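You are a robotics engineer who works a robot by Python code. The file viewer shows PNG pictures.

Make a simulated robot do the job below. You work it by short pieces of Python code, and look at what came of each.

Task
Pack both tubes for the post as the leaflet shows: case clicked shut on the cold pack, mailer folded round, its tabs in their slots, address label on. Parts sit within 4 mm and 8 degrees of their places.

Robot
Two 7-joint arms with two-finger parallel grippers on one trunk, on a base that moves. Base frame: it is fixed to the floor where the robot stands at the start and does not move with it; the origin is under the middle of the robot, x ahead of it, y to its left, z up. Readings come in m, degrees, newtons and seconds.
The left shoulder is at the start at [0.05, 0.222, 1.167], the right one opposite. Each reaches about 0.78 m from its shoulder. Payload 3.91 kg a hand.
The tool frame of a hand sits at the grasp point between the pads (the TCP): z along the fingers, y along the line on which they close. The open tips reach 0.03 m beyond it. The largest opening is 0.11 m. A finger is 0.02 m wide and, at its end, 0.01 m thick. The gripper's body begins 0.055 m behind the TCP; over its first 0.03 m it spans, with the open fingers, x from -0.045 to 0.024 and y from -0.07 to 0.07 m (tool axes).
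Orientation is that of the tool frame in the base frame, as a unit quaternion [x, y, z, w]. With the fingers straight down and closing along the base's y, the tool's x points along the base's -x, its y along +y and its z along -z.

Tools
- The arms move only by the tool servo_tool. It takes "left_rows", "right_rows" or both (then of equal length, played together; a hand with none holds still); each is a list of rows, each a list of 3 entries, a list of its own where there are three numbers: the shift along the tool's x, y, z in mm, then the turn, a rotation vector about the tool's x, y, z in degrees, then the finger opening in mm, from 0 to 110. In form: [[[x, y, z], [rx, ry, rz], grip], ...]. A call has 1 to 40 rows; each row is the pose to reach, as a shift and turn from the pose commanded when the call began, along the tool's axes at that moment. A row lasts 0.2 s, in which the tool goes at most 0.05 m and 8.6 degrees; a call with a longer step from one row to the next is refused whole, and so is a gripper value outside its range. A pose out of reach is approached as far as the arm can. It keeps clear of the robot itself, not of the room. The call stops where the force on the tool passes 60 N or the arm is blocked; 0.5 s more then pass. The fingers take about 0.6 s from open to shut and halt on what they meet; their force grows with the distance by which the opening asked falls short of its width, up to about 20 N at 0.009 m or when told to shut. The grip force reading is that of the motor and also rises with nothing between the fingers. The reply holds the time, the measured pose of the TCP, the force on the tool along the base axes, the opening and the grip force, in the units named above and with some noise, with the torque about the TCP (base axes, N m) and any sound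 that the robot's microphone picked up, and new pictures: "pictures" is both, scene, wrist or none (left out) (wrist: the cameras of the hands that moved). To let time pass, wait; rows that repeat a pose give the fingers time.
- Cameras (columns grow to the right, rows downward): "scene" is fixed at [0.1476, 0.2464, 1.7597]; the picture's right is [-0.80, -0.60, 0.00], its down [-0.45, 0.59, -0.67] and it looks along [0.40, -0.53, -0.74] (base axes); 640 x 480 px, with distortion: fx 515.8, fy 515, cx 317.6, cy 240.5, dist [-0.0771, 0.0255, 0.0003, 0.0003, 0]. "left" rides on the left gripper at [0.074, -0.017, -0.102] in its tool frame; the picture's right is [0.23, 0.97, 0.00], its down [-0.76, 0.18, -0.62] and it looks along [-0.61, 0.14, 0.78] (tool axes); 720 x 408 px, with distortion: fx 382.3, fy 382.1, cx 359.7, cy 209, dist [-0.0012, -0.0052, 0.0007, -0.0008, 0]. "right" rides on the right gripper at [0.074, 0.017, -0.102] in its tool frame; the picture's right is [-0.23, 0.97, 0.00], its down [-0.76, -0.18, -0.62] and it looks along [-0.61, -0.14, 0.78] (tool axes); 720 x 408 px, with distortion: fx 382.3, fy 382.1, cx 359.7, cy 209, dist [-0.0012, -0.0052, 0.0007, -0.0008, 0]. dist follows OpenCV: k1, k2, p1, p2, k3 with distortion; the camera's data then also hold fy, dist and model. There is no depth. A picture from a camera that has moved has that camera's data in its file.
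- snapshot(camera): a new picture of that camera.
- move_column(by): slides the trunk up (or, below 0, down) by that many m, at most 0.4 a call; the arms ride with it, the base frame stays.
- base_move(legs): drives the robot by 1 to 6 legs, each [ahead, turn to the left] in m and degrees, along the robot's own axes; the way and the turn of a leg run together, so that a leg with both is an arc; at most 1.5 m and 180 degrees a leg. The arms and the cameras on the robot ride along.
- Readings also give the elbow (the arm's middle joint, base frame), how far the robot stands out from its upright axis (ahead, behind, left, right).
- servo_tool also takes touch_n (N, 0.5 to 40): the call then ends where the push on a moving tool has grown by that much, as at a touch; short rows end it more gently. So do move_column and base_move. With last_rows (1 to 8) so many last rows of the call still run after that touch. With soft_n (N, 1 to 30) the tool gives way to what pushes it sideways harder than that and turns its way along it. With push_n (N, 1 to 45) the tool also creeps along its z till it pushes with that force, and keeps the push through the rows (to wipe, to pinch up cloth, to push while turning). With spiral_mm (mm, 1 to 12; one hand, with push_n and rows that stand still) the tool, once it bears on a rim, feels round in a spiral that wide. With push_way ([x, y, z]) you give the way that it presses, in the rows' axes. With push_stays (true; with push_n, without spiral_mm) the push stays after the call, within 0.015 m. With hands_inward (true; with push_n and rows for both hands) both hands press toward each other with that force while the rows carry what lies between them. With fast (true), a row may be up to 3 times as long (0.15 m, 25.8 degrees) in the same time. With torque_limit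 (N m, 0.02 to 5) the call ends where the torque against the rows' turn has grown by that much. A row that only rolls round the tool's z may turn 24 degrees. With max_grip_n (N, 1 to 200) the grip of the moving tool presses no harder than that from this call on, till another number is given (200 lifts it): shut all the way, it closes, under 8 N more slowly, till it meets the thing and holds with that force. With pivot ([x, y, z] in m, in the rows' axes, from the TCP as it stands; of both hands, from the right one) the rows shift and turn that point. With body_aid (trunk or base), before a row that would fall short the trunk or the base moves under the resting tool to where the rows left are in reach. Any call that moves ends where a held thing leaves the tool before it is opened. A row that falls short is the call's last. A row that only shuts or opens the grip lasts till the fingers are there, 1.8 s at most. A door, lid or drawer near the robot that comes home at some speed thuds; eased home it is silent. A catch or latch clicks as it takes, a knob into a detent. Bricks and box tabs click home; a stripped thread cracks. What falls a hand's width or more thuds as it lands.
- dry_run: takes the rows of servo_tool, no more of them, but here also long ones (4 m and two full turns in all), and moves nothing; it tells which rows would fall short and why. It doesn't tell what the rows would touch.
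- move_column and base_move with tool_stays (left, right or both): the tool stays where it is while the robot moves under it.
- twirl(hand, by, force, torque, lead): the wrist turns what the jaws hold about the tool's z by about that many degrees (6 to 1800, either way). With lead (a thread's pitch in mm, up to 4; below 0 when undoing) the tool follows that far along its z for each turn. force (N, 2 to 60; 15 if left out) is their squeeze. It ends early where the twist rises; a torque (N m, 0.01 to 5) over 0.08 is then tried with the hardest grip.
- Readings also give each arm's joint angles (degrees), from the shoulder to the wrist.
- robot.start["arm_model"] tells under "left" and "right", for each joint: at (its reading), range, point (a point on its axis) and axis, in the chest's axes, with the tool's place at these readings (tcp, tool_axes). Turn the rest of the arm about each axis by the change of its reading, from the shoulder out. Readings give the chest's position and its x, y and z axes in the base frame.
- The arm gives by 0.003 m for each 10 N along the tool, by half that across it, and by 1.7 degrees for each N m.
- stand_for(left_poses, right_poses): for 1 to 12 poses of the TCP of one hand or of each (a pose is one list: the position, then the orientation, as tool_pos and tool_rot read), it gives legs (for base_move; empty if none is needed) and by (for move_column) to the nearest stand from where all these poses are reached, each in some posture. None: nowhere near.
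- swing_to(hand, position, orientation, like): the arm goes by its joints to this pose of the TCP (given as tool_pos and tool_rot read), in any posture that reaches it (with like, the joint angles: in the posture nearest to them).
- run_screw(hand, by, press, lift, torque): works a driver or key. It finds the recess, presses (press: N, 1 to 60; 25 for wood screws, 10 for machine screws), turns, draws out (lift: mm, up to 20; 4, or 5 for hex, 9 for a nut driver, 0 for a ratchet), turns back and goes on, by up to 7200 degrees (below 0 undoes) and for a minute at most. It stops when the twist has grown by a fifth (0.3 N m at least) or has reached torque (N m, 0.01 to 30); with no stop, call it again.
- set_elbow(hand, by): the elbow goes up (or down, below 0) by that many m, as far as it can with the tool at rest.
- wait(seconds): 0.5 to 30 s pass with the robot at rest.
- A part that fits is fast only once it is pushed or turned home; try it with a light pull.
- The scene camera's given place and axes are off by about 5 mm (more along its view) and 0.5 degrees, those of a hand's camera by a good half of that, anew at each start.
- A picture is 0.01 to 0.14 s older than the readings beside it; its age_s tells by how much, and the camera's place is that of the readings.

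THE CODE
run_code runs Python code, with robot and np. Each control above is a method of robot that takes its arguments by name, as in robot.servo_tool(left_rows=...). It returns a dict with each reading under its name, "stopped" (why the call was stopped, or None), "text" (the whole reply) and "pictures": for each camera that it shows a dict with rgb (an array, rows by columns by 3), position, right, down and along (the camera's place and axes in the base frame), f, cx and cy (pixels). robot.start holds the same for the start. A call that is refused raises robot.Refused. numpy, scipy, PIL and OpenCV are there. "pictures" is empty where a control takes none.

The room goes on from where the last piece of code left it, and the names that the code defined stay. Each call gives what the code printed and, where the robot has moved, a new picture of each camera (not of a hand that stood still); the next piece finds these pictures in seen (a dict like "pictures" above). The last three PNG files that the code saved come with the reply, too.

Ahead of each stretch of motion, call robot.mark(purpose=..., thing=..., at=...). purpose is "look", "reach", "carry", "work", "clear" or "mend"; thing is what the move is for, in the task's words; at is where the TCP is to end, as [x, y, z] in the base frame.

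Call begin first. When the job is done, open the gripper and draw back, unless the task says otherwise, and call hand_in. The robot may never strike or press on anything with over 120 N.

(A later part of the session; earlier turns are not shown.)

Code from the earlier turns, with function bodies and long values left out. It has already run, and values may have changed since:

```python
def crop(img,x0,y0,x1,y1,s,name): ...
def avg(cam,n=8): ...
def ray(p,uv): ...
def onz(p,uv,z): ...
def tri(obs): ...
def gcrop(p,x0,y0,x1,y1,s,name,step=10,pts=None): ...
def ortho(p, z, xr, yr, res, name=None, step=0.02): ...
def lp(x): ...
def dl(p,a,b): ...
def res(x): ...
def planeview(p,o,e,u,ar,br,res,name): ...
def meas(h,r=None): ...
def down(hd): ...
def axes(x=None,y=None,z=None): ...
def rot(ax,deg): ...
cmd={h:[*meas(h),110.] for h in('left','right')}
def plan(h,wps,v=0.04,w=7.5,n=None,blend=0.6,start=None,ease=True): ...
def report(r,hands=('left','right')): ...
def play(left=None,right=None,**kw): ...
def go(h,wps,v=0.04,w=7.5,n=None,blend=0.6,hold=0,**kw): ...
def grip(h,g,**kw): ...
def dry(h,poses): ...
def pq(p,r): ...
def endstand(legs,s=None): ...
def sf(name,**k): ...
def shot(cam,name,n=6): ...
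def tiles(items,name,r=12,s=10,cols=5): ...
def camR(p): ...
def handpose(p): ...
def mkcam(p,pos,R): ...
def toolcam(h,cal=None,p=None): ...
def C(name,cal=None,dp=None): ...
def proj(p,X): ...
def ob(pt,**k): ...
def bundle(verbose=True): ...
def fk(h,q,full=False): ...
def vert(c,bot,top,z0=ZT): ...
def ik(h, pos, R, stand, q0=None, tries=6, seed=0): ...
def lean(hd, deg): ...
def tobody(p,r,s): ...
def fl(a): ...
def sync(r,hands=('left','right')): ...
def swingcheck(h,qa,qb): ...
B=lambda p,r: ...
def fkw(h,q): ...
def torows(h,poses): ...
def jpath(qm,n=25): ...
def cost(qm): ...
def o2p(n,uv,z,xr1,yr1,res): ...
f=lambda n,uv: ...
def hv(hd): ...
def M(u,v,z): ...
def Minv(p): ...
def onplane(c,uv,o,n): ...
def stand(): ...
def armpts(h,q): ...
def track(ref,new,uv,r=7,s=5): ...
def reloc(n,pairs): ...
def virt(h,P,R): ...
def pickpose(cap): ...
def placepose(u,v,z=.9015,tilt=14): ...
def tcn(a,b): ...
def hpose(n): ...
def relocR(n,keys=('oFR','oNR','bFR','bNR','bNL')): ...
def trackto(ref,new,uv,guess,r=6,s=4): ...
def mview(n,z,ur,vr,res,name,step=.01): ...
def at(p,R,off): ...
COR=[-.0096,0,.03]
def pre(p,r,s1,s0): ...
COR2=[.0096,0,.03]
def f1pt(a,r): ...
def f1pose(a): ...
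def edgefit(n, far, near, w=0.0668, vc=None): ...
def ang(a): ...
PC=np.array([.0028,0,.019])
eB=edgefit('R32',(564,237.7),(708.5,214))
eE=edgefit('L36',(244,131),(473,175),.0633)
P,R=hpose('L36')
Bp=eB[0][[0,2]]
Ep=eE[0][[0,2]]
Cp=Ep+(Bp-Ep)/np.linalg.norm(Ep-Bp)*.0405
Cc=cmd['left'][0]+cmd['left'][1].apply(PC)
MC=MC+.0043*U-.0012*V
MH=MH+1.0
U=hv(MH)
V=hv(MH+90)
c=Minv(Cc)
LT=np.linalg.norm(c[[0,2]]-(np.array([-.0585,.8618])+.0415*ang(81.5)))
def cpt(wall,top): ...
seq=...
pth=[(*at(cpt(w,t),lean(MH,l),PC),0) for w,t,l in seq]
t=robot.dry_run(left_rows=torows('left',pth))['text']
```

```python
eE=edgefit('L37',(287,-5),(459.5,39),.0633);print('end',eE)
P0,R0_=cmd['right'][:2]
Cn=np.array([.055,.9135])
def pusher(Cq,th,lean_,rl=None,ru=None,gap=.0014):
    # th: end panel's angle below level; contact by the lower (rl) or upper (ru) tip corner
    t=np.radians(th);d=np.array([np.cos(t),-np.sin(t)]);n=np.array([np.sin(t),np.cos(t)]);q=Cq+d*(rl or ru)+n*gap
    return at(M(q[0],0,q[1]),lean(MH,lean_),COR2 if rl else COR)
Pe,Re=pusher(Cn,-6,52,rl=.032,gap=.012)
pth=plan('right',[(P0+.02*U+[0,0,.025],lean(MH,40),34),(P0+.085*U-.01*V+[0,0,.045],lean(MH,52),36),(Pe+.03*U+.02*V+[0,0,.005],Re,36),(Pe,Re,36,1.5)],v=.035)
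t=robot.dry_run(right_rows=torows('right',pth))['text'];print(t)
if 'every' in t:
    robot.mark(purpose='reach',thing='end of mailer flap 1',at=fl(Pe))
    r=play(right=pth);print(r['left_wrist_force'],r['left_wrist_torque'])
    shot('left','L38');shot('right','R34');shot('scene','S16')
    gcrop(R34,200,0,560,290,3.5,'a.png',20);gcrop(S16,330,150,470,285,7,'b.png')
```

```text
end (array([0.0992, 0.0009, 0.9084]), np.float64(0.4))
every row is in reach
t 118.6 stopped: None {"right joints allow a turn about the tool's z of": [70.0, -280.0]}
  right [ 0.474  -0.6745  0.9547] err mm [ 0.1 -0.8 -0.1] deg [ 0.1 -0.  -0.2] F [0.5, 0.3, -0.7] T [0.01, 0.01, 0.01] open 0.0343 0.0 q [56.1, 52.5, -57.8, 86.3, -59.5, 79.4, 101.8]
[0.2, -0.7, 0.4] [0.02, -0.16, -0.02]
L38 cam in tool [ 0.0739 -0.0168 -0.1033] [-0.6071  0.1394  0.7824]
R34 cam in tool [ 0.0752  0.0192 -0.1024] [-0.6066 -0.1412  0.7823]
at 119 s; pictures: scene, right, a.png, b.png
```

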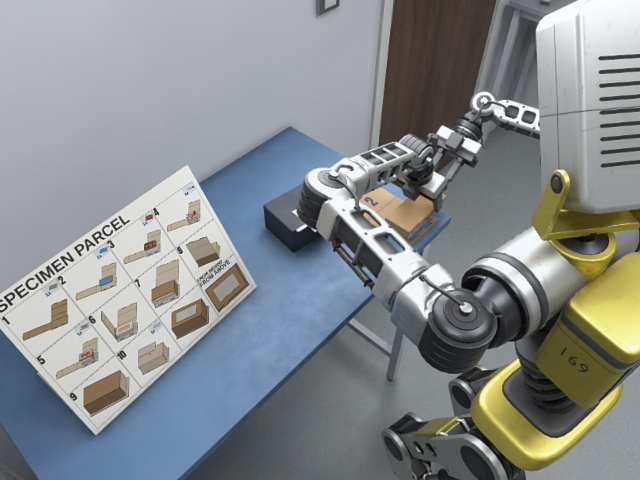

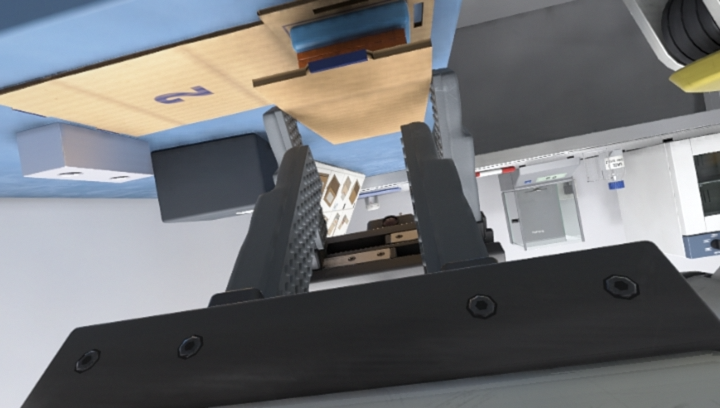

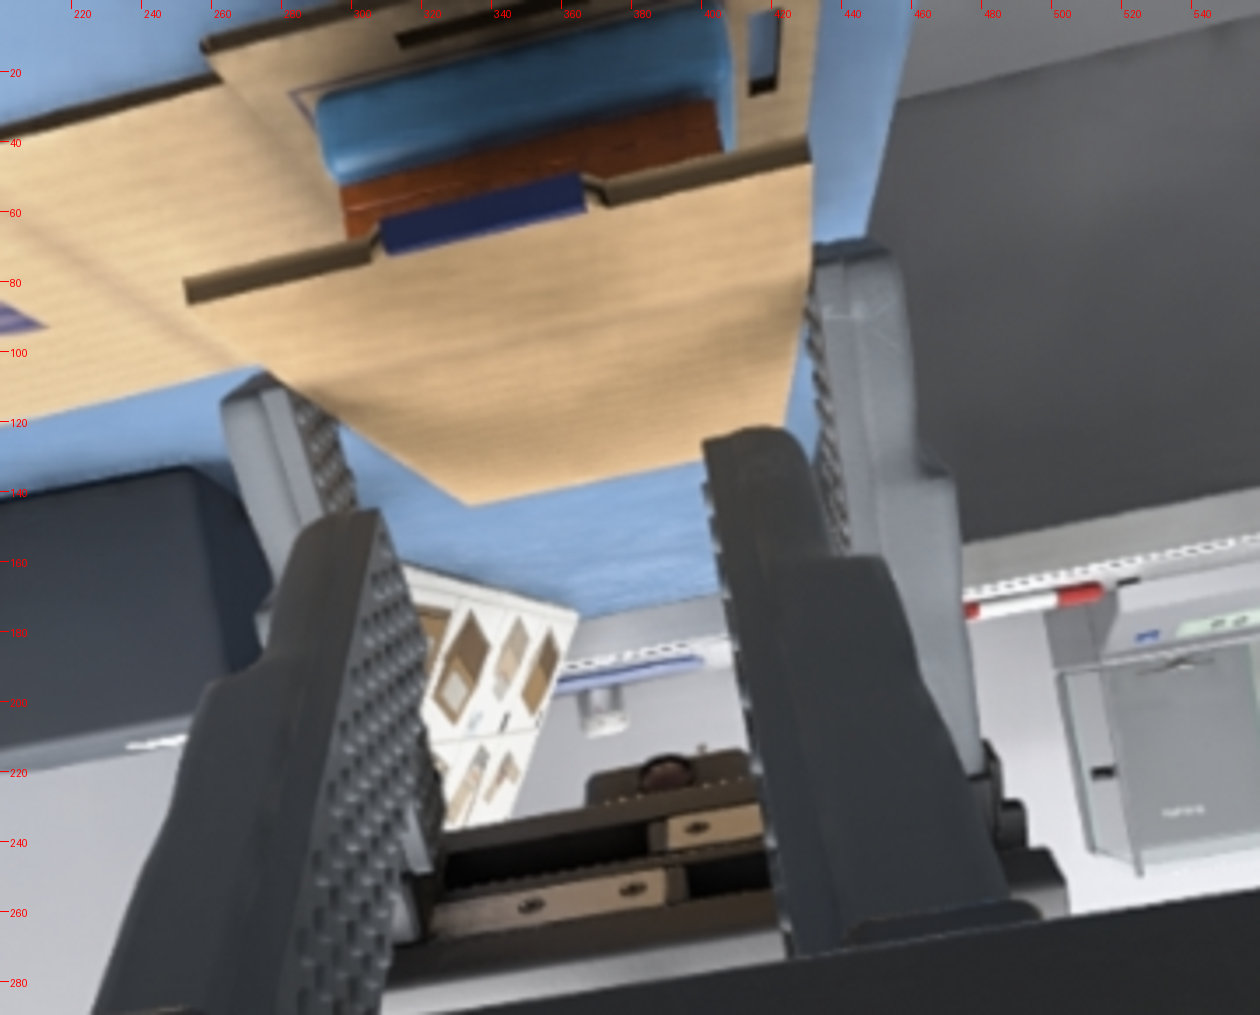

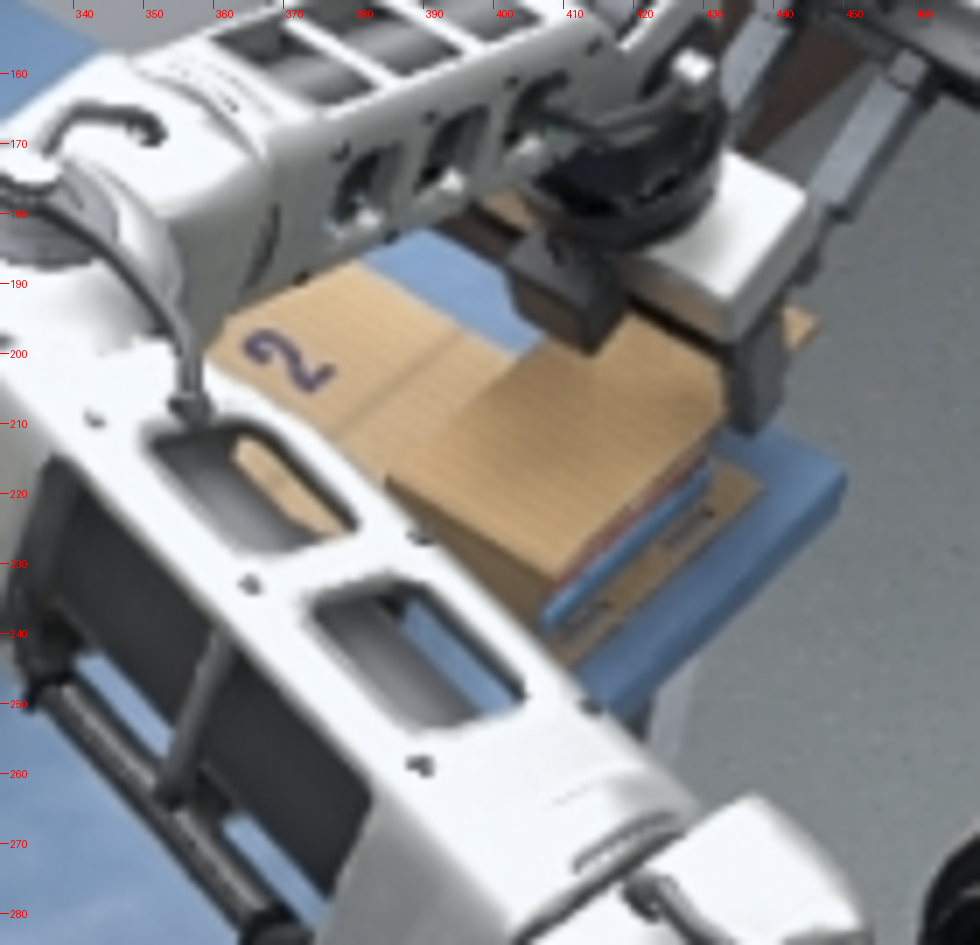

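```python
q=track('L37','L38',(459.5,39))[0];X,e=tri([(C('L38'),q),(C('R34'),(431.5,45.7))]);print('end near',Minv(X),e)
print('end',edgefit('R34',(253,86.3),(431.5,45.7),.0633))
print('base',Minv(onz(C('R34'),[(257,15),(283,26),(314,13.5),(413.3,27),(421.5,25.3)],.8618)))
print('B',Minv(onplane(C('R34'),[(334,144)],M(0,.033,0),V)),Minv(onplane(C('R34'),[(334,144)],M(-.056,0,0),U)))
X,e=tri([(C('S16'),(384.3,218)),(C('R34'),(334,144))]);print('B tri',Minv(X),e)
gcrop(L38,130,0,490,270,3.5,'a.png',20)
```

```text
end near [ 0.0996 -0.0351  0.9072] [array([-3.3, -0.6]), array([3.7, 0.3])]
end (array([ 0.1011, -0.0022,  0.9072]), np.float64(0.4))
base [[ 0.0647  0.0353  0.8618]
 [ 0.0499  0.0281  0.8618]
 [ 0.0539  0.0112  0.8618]
 [ 0.0149 -0.0359  0.8618]
 [ 0.0146 -0.0405  0.8618]]
B [[-0.0599  0.033   0.9029]] [[-0.056   0.0323  0.9036]]
B tri [-0.0571  0.0318  0.903 ] [array([-0.2, -0.3]), array([ 0.8, -0.7])]
at 119 s; pictures: a.png
```

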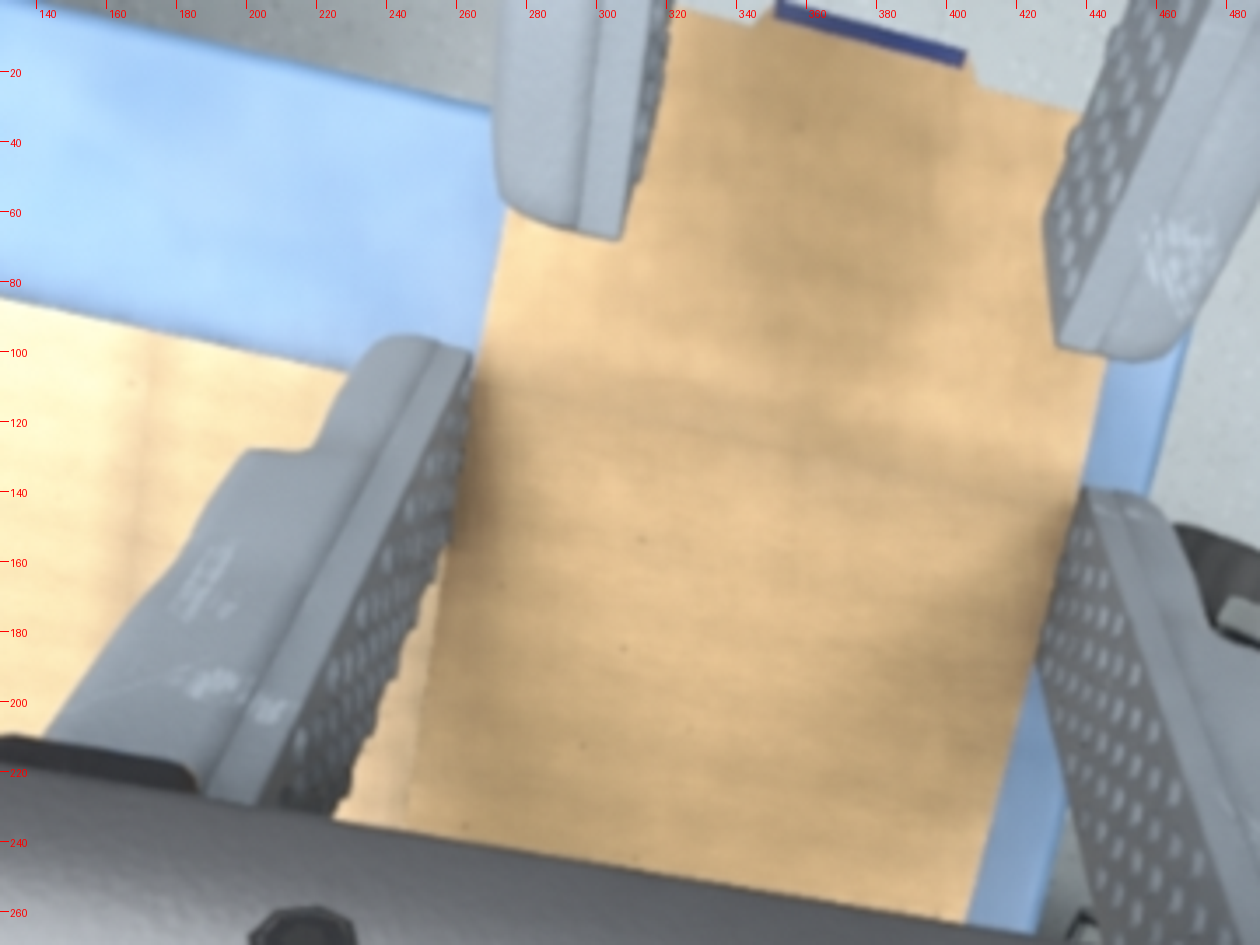

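```python
P0,R0_=cmd['left'][:2];Bw=M(-.056,0,.9025);Rr=rot(V,-2.5)
print(Minv(Bw+Rr.apply(M(.0595,0,.9054)-Bw)))
PL,RL=Bw+Rr.apply(P0-Bw),Rr*R0_;assert PL[2]>P0[2]
Cn=np.array([.0593,.9104])
rp_=[(*pusher(Cn,-4,52,rl=.031,gap=.006),36)]+[(*pusher(Cn,t,l,rl=r_),36) for t,l,r_ in[(3,52,.031),(15,51,.032),(27,50,.034),(39,49,.036),(48,48,.037)]]+[(*pusher(Cn,t,l,ru=r_),36) for t,l,r_ in[(58,47,.0185),(68,46,.019),(78,45,.0195),(84,45,.02)]]
lp_=[((P0+PL)/2,rot(V,-1.25)*R0_,0)]+[(PL,RL,0)]*(len(rp_)-1)
t=robot.dry_run(left_rows=torows('left',lp_),right_rows=torows('right',rp_))['text'];print(t)
if 'every' in t:
    robot.mark(purpose='work',thing='end of mailer flap 1',at=fl(rp_[-1][0]))
    r=play(left=lp_,right=rp_,max_grip_n=13)
    shot('left','L39');shot('right','R35');shot('scene','S17')
    gcrop(R35,220,30,520,290,4,'a.png',20);gcrop(L39,200,30,490,230,4,'b.png',20)
```

```text
[0.0593 0.     0.9104]
every row is in reach
t 121.0 stopped: None {"left joints allow a turn about the tool's z of": [170.0, -170.0], "right joints allow a turn about the tool's z of": [70.0, -270.0]}
  left [ 0.4801 -0.6122  0.9304] err mm [-1.1  0.4 -4. ] deg [ 0.9 -0.1 -0. ] F [1.3, 3.0, -4.0] T [0.11, -0.06, 0.02] open 0.0668 11.5 q [94.3, 5.1, -106.5, 86.0, -85.3, 47.6, 2.1]
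  right [ 0.4746 -0.6639  0.9058] err mm [-0.7 -2.6  0.7] deg [ 0.5 -0.1 -0.2] F [-0.3, -3.6, 3.8] T [0.08, -0.03, -0.04] open 0.0346 0.6 q [55.1, 50.6, -61.7, 87.4, -67.5, 75.5, 103.3]
L39 cam in tool [ 0.0732 -0.0142 -0.1038] [-0.6049  0.1421  0.7836]
R35 cam in tool [ 0.0734  0.0184 -0.1029] [-0.6055 -0.142   0.7829]
at 121 s; pictures: scene, right, a.png, b.png
```

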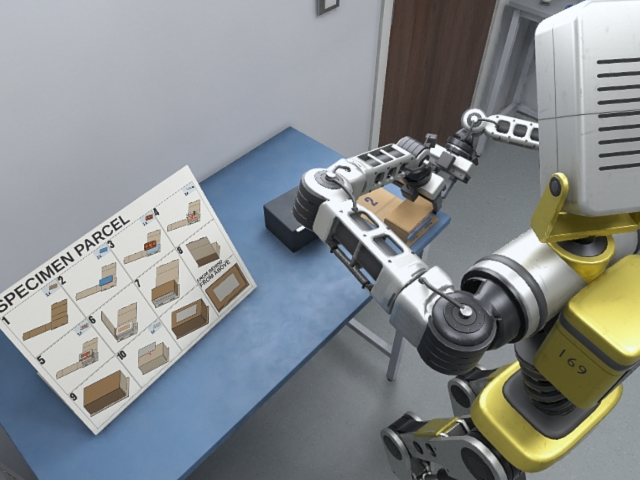

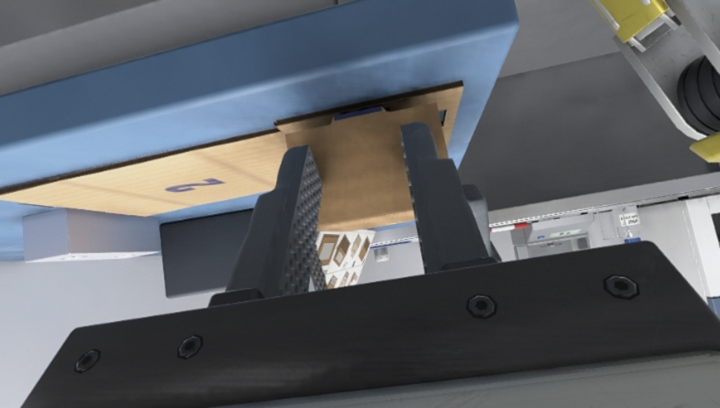

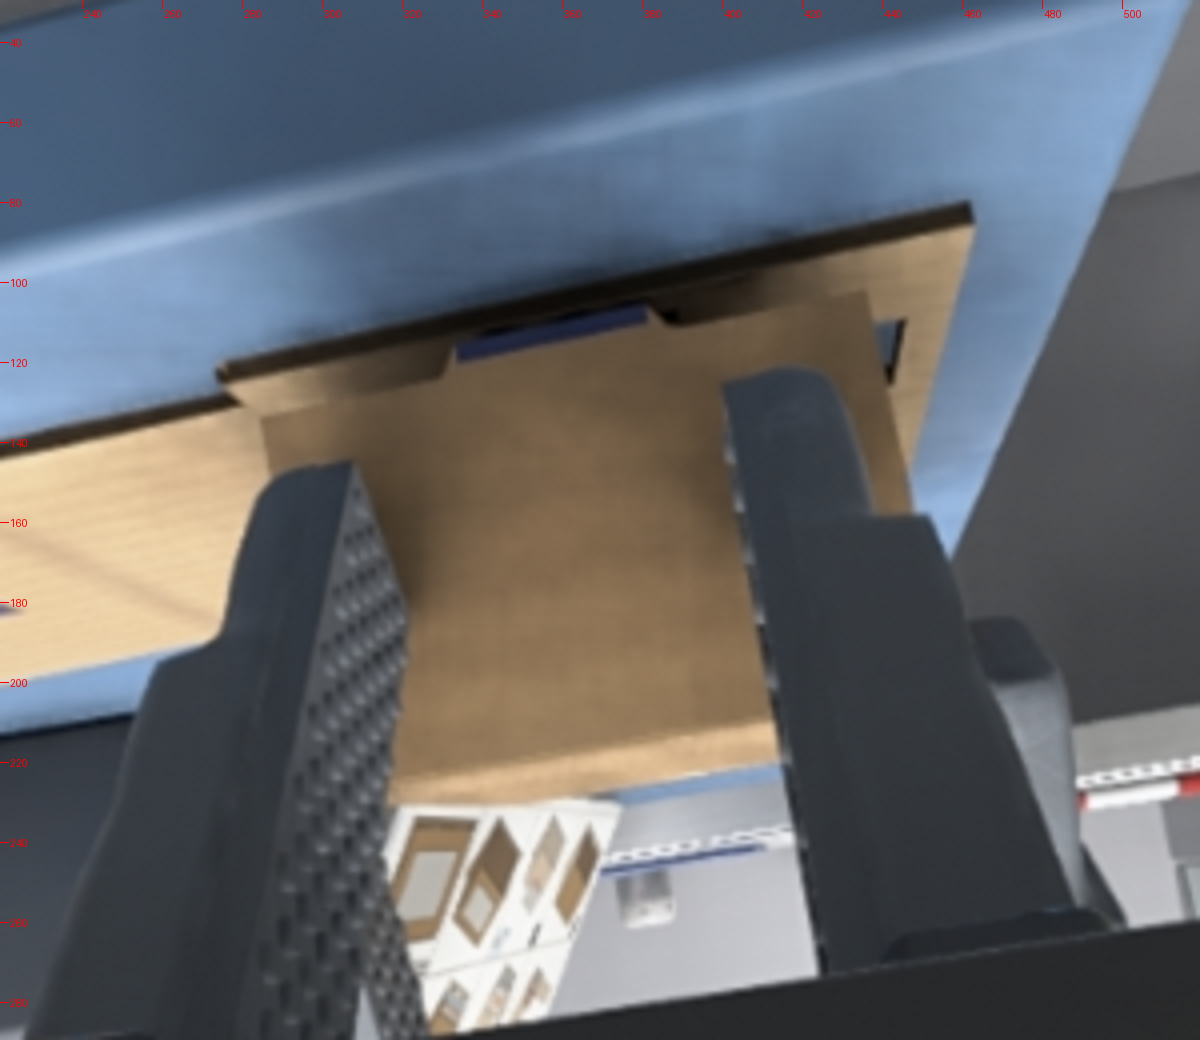

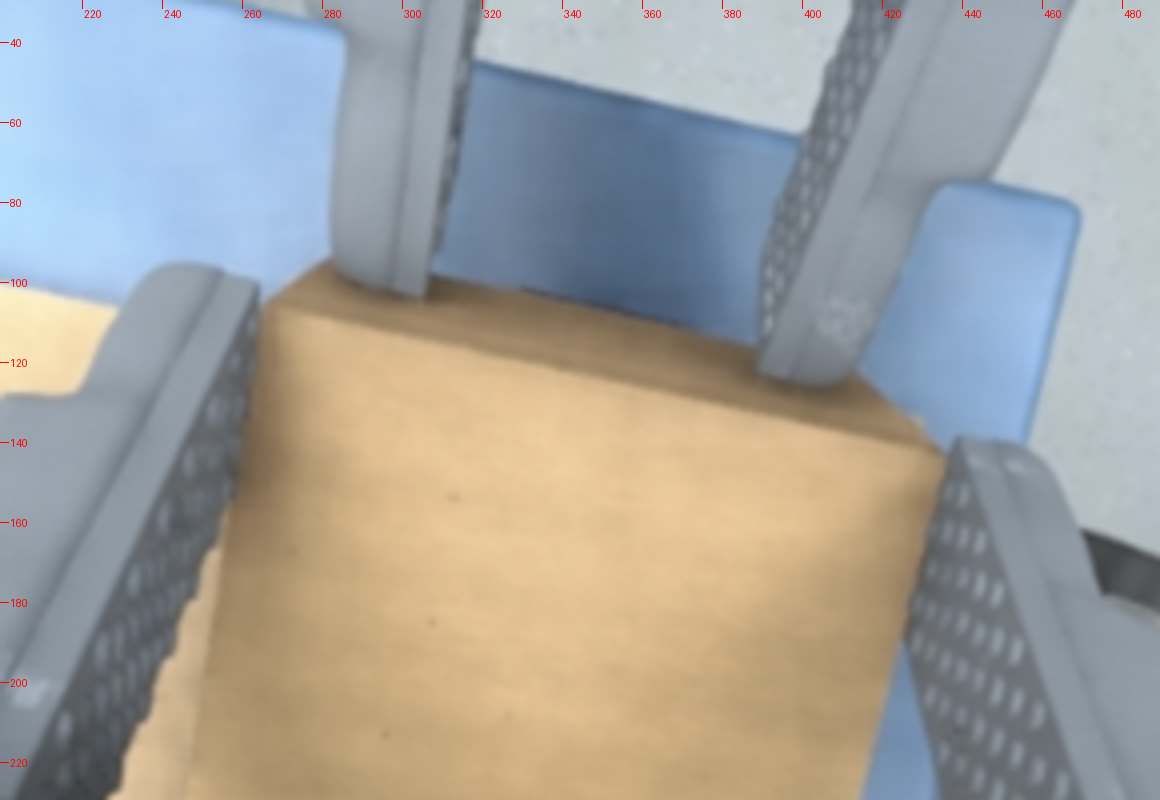

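```python
for a,b in[((330,101.3),(333,115.7)),((370,111),(381,105.3))]:
    X,e=tri([(C('L39'),a),(C('R35'),b)]);print('tab',Minv(X),e)
print('end',edgefit('R35',(284.3,134),(436,102.3),.0633),'base',edgefit('R35',(274,125),(463,85.5),.0812))
print('C',edgefit('L39',(264.5,105.5),(435.5,142.8),.0668))
print('flap2 right edge',Minv(onz(C('L39'),[(200,100.5),(229,106.5),(430,134)],.8618)))
print('base R',Minv(onplane(C('R35'),[(274,125),(463,85.5)],M(.0657,0,0),U)))
print('tab R',Minv(onplane(C('R35'),[(333,115.7),(381,105.3),(284.3,134),(436,102.3)],M(.07,0,0),U)))
print('tip L',Minv(onz(C('L39'),[(306,104),(388.5,123)],.8915)),Minv(cmd['right'][0]+cmd['right'][1].apply(COR)))
gcrop(L39,400,110,450,160,14,'b.png',10)
```

```text
tab [0.0699 0.0074 0.8657] [array([0.7, 0.3]), array([-0.9,  0.1])]
tab [ 0.0696 -0.0127  0.8655] [array([0.7, 0.2]), array([-1. ,  0.1])]
end (array([ 0.0696, -0.003 ,  0.869 ]), np.float64(0.3)) base (array([ 0.0646, -0.0063,  0.8625]), np.float64(0.8))
C (array([ 0.0607, -0.0014,  0.9093]), np.float64(0.2))
flap2 right edge [[ 0.0575  0.0681  0.8618]
 [ 0.0576  0.0547  0.8618]
 [ 0.0651 -0.0458  0.8618]]
base R [[ 0.0657  0.0339  0.8625]
 [ 0.0657 -0.0467  0.8632]]
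tab R [[ 0.07    0.007   0.8658]
 [ 0.07   -0.0131  0.8658]
 [ 0.07    0.0286  0.869 ]
 [ 0.07   -0.0346  0.8693]]
tip L [[ 0.0652  0.0179  0.8915]
 [ 0.0648 -0.0179  0.8915]] [0.0628 0.     0.8907]
at 121 s; pictures: b.png
```

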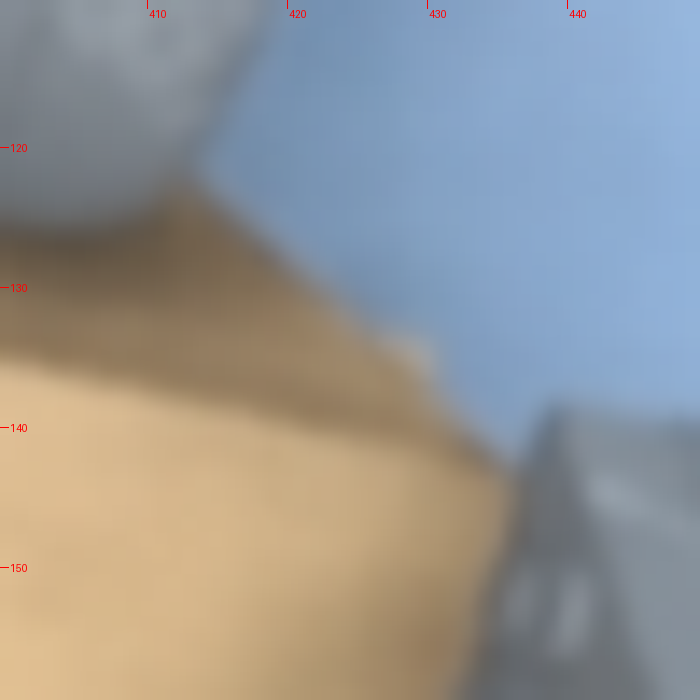

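```python
P0,R0_=cmd['right'][:2]
r=play(right=[(P0-U*d-[0,0,d*.08],R0_,36) for d in(.002,.004,.0048)]);print(r['left_wrist_force'])
shot('left','L40');shot('right','R36')
gcrop(R36,260,60,480,160,5.5,'a.png',10);gcrop(L40,270,90,450,160,6.5,'b.png',10)
```

```text
t 122.0 stopped: None {"right joints allow a turn about the tool's z of": [70.0, -280.0]}
  right [ 0.475  -0.6595  0.9028] err mm [-0.8 -3.  -1.9] deg [-0.   0.2 -0.3] F [-0.2, -3.6, -0.5] T [-0.06, 0.01, -0.04] open 0.0346 0.1 q [54.9, 50.3, -62.1, 88.1, -68.2, 74.9, 104.1]
[0.4, 3.3, 0.7]
L40 cam in tool [ 0.0737 -0.0162 -0.1025] [-0.6073  0.1426  0.7815]
R36 cam in tool [ 0.0741  0.019  -0.1023] [-0.6064 -0.1408  0.7826]
at 122 s; pictures: scene, right, a.png, b.png
```

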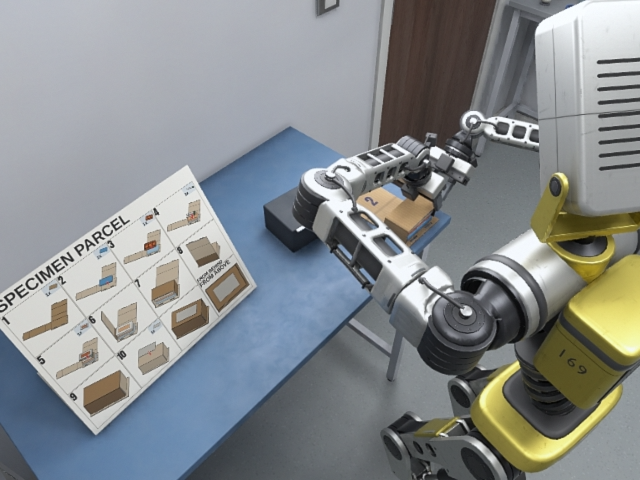

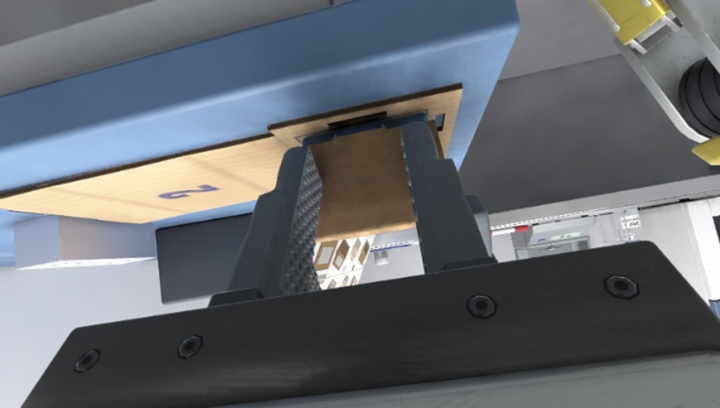

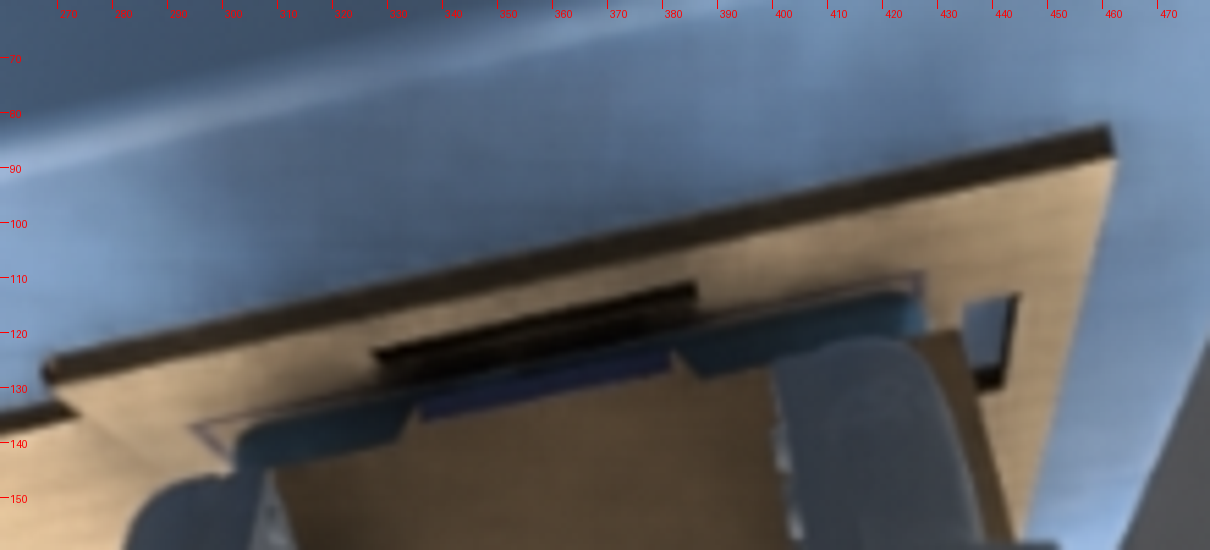

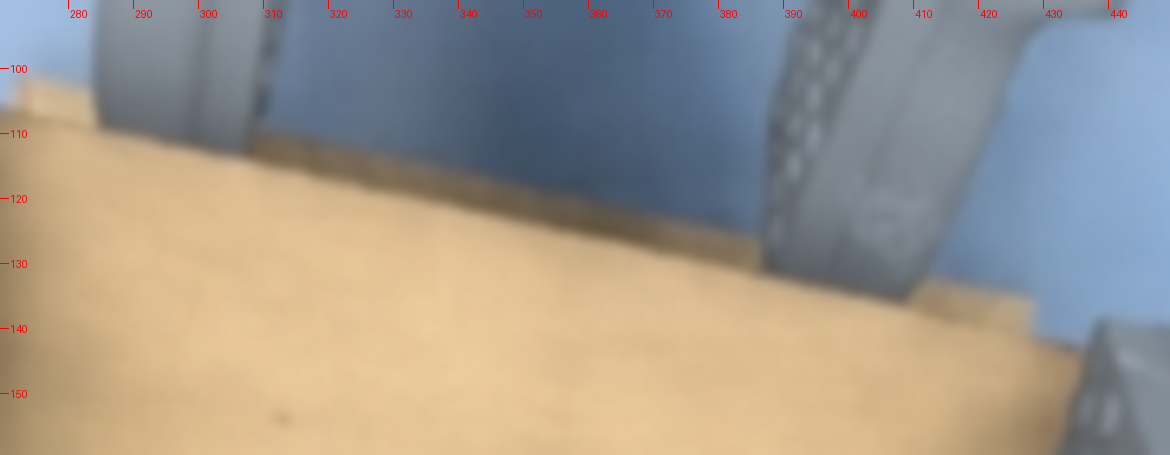

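```python
BP={'bFR':(.0657,.0368),'bNR':(.0658,-.0444),'oFR':(.0522,.0297),'oNR':(.0522,-.0304),'s1F':(.0603,.0128),'s1N':(.0603,-.0131),'s2a':(.0427,-.0387),'s2b':(.0171,-.0384)}
reloc('R36',[(M(*BP[k],.8618)+(-.0006*U-.0017*V),q) for k,q in[('bFR',(267.3,129.3)),('bNR',(462.5,87.7)),('oFR',(295,137.2)),('oNR',(427,109.2)),('s1F',(326.7,123)),('s1N',(386,110.3)),('s2a',(445.3,112.5)),('s2b',(442,130))]])
reloc('L40',[(M(*BP[k],.8618)+(-.0006*U-.0017*V),q) for k,q in[('bFR',(272.3,100.7)),('bNR',(429,135.3))]])
Cc=edgefit('L40',(264.5,105.5),(435.5,142.8),.0668)[0];P,R=hpose('R36');tip=Minv(P+R.apply(COR));print('C',Cc,'tip',tip)
print('tab outer u by line',Cc[0]+(tip[0]-Cc[0])*.0437/(Cc[2]-tip[2]))
for u in(.055,.058,.061):print(u,Minv(onplane(C('R36'),[(335.7,132.8),(381.5,123),(434.3,119)],M(u,0,0),U)).round(4).tolist())
tiles([(R35,(365,215)),(R36,(365,229))],'a.png',r=20,s=10,cols=2)
print(Minv(onplane(C('R35'),[(365,215)],M(.0607,0,0),U)),Minv(onplane(C('R36'),[(365,229)],M(Cc[0],0,0),U)))
```

```text
reloc R36 [ 0.2  0.7 -0.5 -3.4 -3.  -0.1] 2.6
reloc L40 [-0.1  0.7 -0.6  0.6  0.   1.3] 0.6
C [ 0.0609 -0.0016  0.9113] tip [ 0.0603 -0.0012  0.8878]
tab outer u by line 0.059798716979314735
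0.055 [[0.055, 0.0085, 0.8653], [0.055, -0.0119, 0.8652], [0.055, -0.034, 0.8682]]
0.058 [[0.058, 0.008, 0.8663], [0.058, -0.012, 0.8663], [0.058, -0.0337, 0.8692]]
0.061 [[0.061, 0.0074, 0.8674], [0.061, -0.0122, 0.8673], [0.061, -0.0334, 0.8702]]
[[0.0607 0.0018 0.9075]] [[0.0609 0.0017 0.9094]]
at 122 s; pictures: a.png
```

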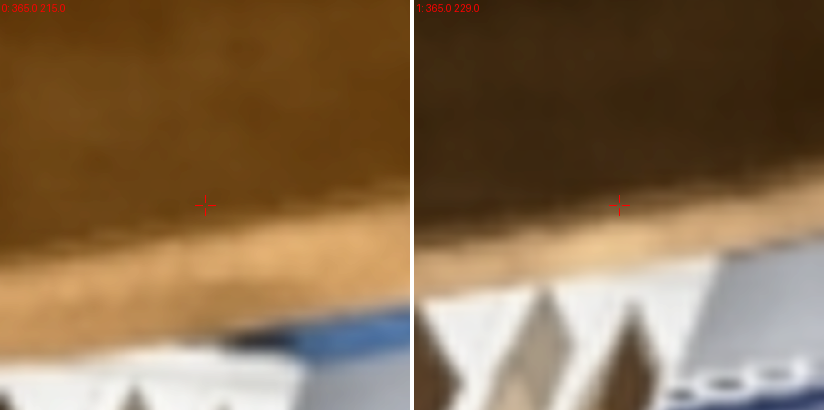

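```python
PL,RL=cmd['left'][:2];PR,RR=cmd['right'][:2]
robot.mark(purpose='work',thing='tab of mailer flap 1',at=fl(PL-[0,0,.008]))
zs=(.002,.004,.0055,.007,.008,.008)
r=play(left=[(PL-[0,0,z],RL,0) for z in zs],right=[(PR-[0,0,min(z,.0065)],RR,36) for z in zs])
shot('left','L41');shot('right','R37')
gcrop(R37,260,70,480,170,5.5,'a.png',10)
```

```text
t 123.5 stopped: None {"left joints allow a turn about the tool's z of": [170.0, -170.0], "right joints allow a turn about the tool's z of": [70.0, -280.0]}
  left [ 0.4788 -0.6125  0.9277] err mm [-2.4  0.1  1.3] deg [ 0.2 -0.1 -0.2] F [0.1, 2.5, 7.7] T [0.04, 0.05, 0.04] open 0.0667 11.5 q [93.8, 5.3, -106.7, 86.0, -85.9, 46.7, 2.0]
  right [ 0.4749 -0.6584  0.8966] err mm [-0.9 -1.9 -1.6] deg [-0.2  0.1 -0.2] F [-1.1, -2.8, 0.0] T [-0.05, 0.01, -0.02] open 0.0346 0.1 q [54.6, 49.8, -62.4, 87.5, -68.6, 74.5, 103.7]
L41 cam in tool [ 0.0739 -0.0174 -0.1032] [-0.6054  0.1413  0.7833]
R37 cam in tool [ 0.073   0.0177 -0.103 ] [-0.6073 -0.142   0.7818]
at 124 s; pictures: scene, right, left, a.png
```

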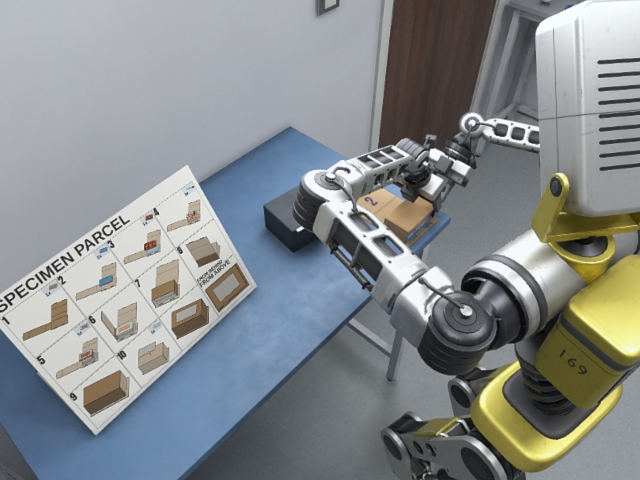

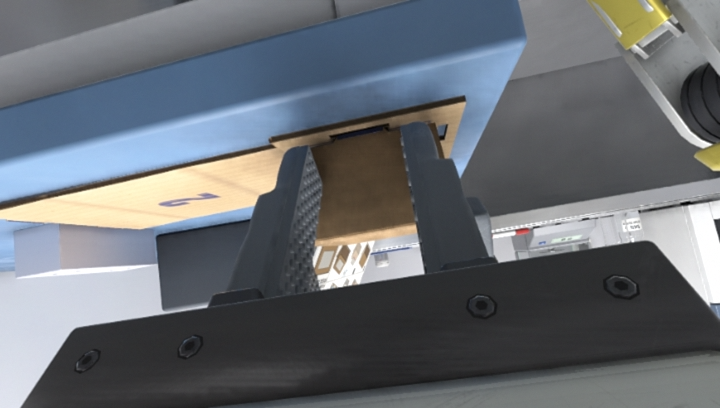

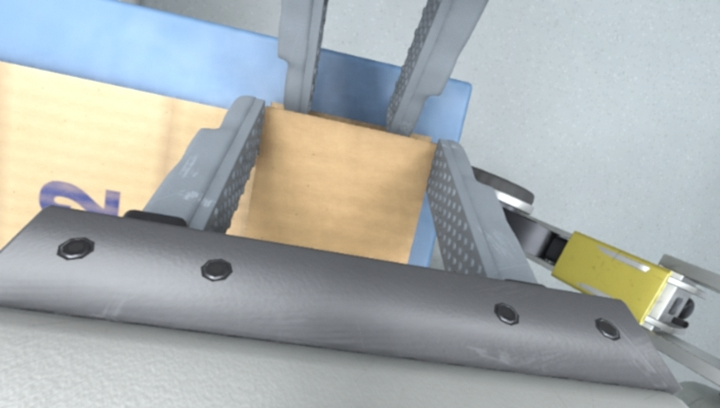

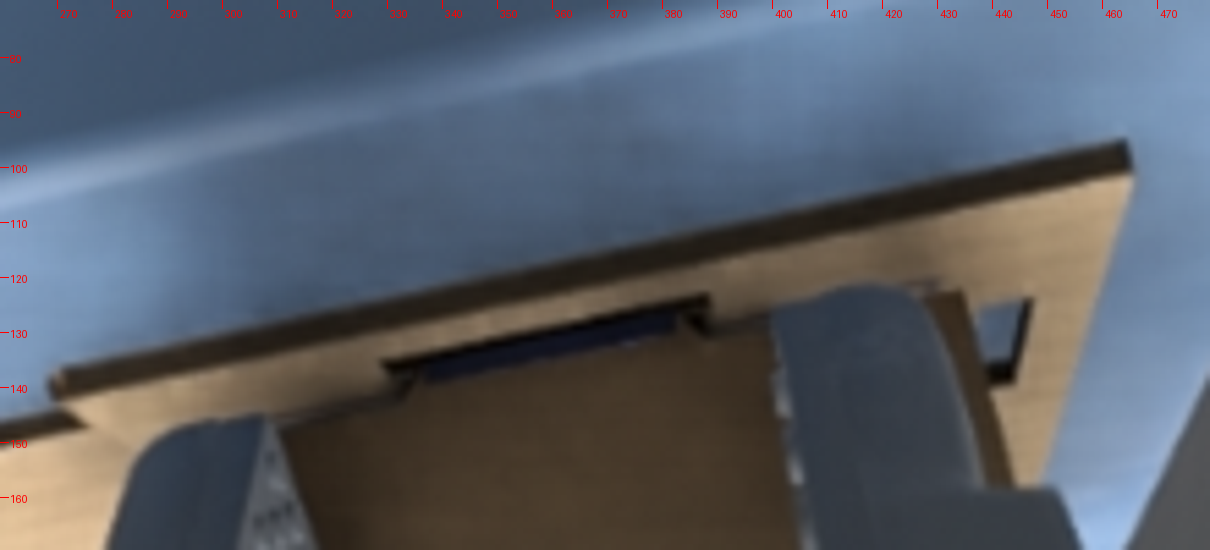

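```python
PL,RL=cmd['left'][:2];PR,RR=cmd['right'][:2]
zl=(.0015,.002,.002,.0005,-.001,-.0025,-.0025);ur=(.0003,.001,.0014,.0014,.0014,.0014,.0014);zr=(0,0,0,-.0005,-.0012,-.002,-.002)
r=play(left=[(PL+[0,0,z],RL,0) for z in zl],right=[(PR+U*u+[0,0,z],RR,36) for u,z in zip(ur,zr)])
shot('left','L42');shot('right','R38')
gcrop(R38,260,70,480,170,5.5,'a.png',10)
```

```text
t 125.0 stopped: None {"left joints allow a turn about the tool's z of": [170.0, -170.0], "right joints allow a turn about the tool's z of": [70.0, -270.0]}
  left [ 0.4789 -0.6139  0.9272] err mm [-2.3 -1.3  3.3] deg [-0.2 -0.2 -0.1] F [-0.4, 0.9, 9.7] T [-0.05, 0.04, 0.04] open 0.0667 11.8 q [93.6, 5.2, -106.6, 85.9, -86.1, 46.4, 2.0]
  right [ 0.4747 -0.6579  0.8955] err mm [-0.9  0.  -0.7] deg [-0.3  0.1 -0.2] F [-0.3, -1.2, 0.9] T [-0.04, 0.05, 0.02] open 0.0346 0.1 q [54.4, 49.9, -62.4, 87.3, -68.5, 74.4, 103.4]
L42 cam in tool [ 0.0742 -0.0175 -0.103 ] [-0.6064  0.1413  0.7826]
R38 cam in tool [ 0.0739  0.0175 -0.1037] [-0.6098 -0.14    0.7801]
at 125 s; pictures: scene, a.png
```

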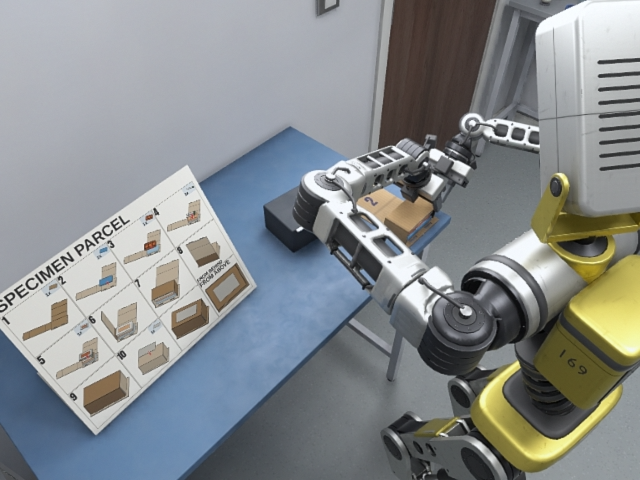

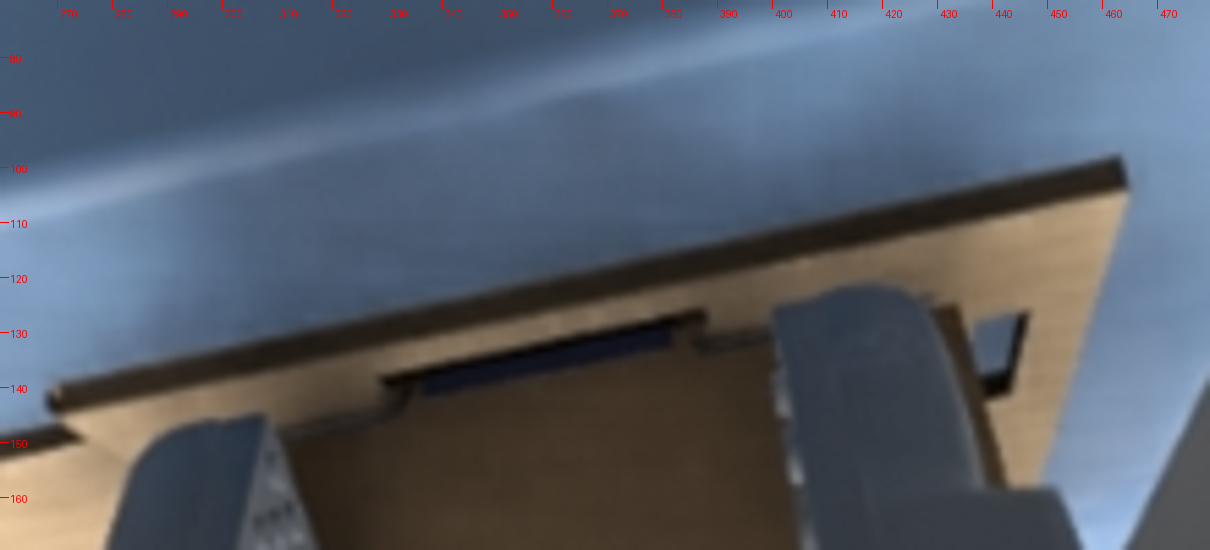

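```python
PL,RL=cmd['left'][:2];PR,RR=cmd['right'][:2]
r=play(left=[(PL+[0,0,z],RL,0) for z in(.003,.0055,.0055)],right=[(PR+[0,0,z],RR,36) for z in(.001,.0015,.0015)])
shot('left','L43');shot('right','R39',12)
def bright(p,g=.5): return {'rgb':(255*(p['rgb']/255.)**g).astype(np.uint8)}
gcrop(bright(R39),300,105,420,160,10,'a.png',10);gcrop(bright(R38),300,105,420,160,10,'b.png',10)
```

```text
t 125.7 stopped: None {"left joints allow a turn about the tool's z of": [170.0, -170.0], "right joints allow a turn about the tool's z of": [70.0, -280.0]}
  left [ 0.4788 -0.6135  0.9273] err mm [-2.4 -0.9 -2.1] deg [ 0.  -0.1 -0.2] F [1.3, 0.4, 2.4] T [-0.13, -0.06, -0.01] open 0.0667 11.7 q [93.8, 5.2, -106.6, 86.0, -86.1, 46.6, 2.2]
  right [ 0.4746 -0.6576  0.8975] err mm [-1.   0.3 -0.2] deg [-0.3  0.1 -0.2] F [-0.6, -1.9, -1.0] T [-0.04, 0.04, -0.04] open 0.0346 0.1 q [54.5, 49.9, -62.4, 87.4, -68.5, 74.5, 103.5]
L43 cam in tool [ 0.0746 -0.0172 -0.1032] [-0.6066  0.1412  0.7823]
R39 cam in tool [ 0.0757  0.0169 -0.1039] [-0.6105 -0.1413  0.7793]
at 126 s; pictures: scene, a.png, b.png
```

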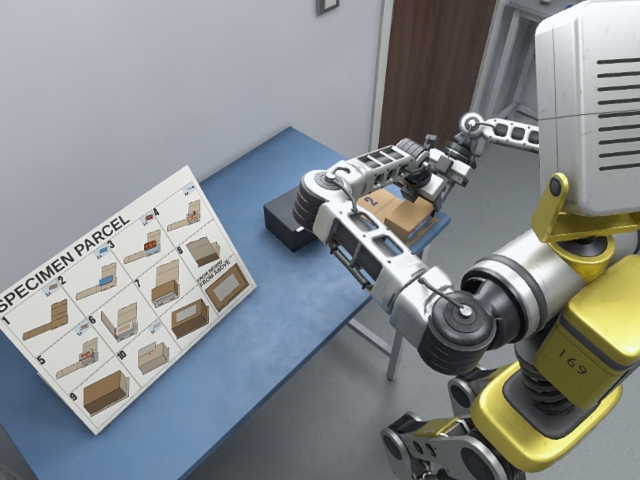

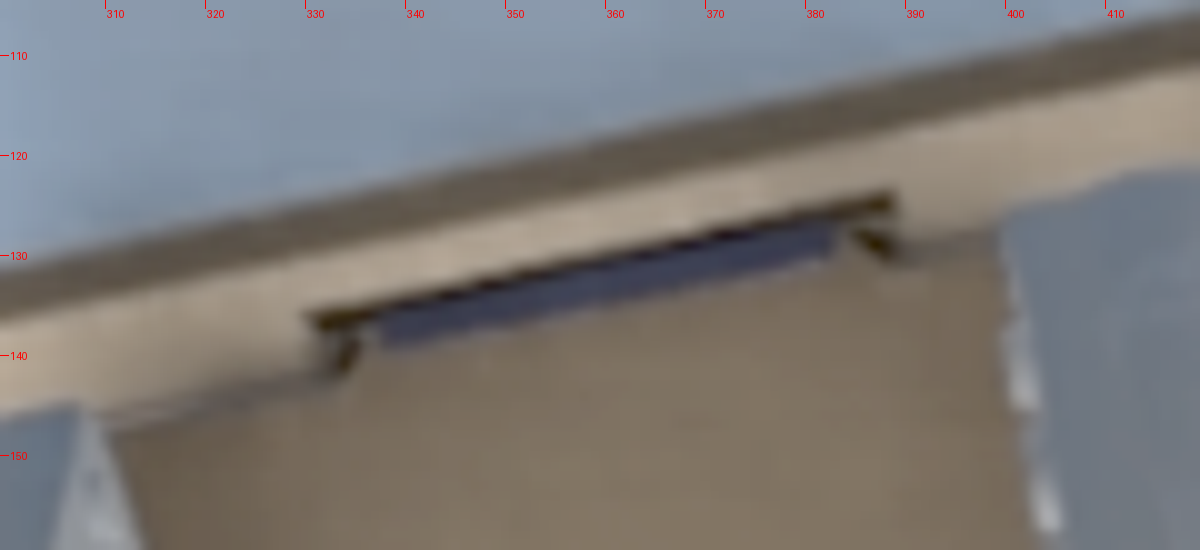

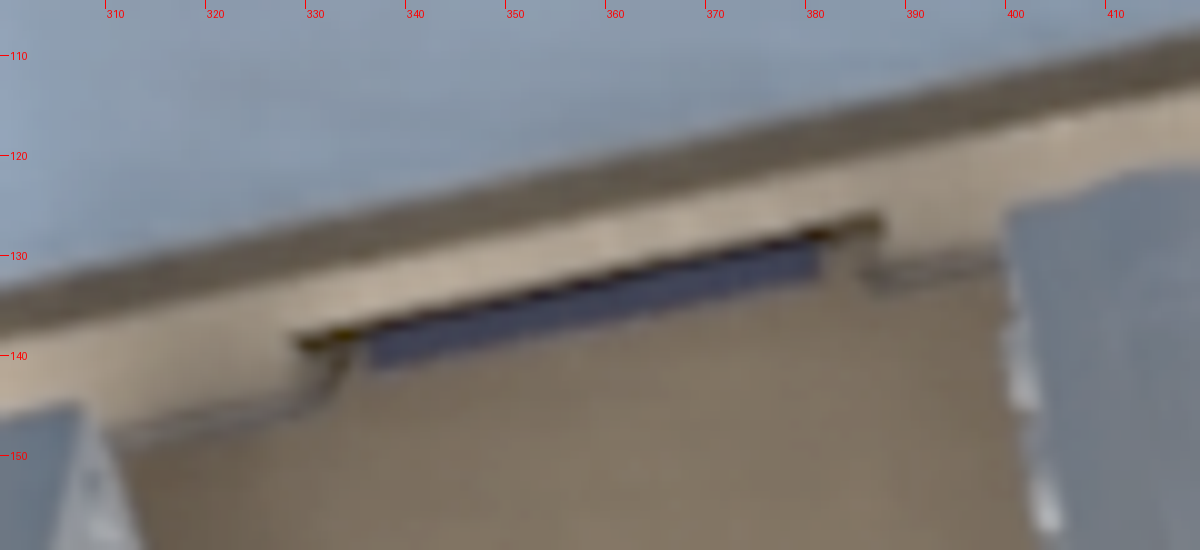

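```python
PL,RL=cmd['left'][:2];PR,RR=cmd['right'][:2]
r=play(left=[(PL+[0,0,z],RL,0) for z in(.0012,.0012,.0012)],right=[(PR+U*u,RR,36) for u in(.001,.001,.001)])
shot('left','L44');shot('right','R40',12)
gcrop(bright(R40),300,105,420,160,10,'a.png',10)
```

```text
t 126.4 stopped: None {'left_mean force': [0.6, 0.23, 0.59], 'right_mean force': [0.2, 0.57, 0.01], "left joints allow a turn about the tool's z of": [170.0, -170.0], "right joints allow a turn about the tool's z of": [70.0, -270.0]}
  left [ 0.4787 -0.6119  0.9281] err mm [-2.5  0.7 -2.5] deg [ 0.1 -0.1 -0.3] F [-0.2, -0.6, -0.5] T [-0.11, -0.09, 0.02] open 0.0667 11.1 q [93.9, 5.3, -106.7, 86.2, -86.1, 46.7, 2.3]
  right [ 0.4747 -0.6573  0.8979] err mm [-0.8  1.6  0.2] deg [-0.   0.1 -0.1] F [0.2, 0.5, -0.2] T [-0.03, 0.0, -0.01] open 0.0346 0.0 q [54.5, 49.8, -62.3, 87.4, -68.4, 74.5, 103.5]
L44 cam in tool [ 0.075  -0.0169 -0.1021] [-0.6073  0.1419  0.7816]
R40 cam in tool [ 0.0757  0.0168 -0.1033] [-0.6084 -0.1416  0.7809]
at 126 s; pictures: scene, a.png
```

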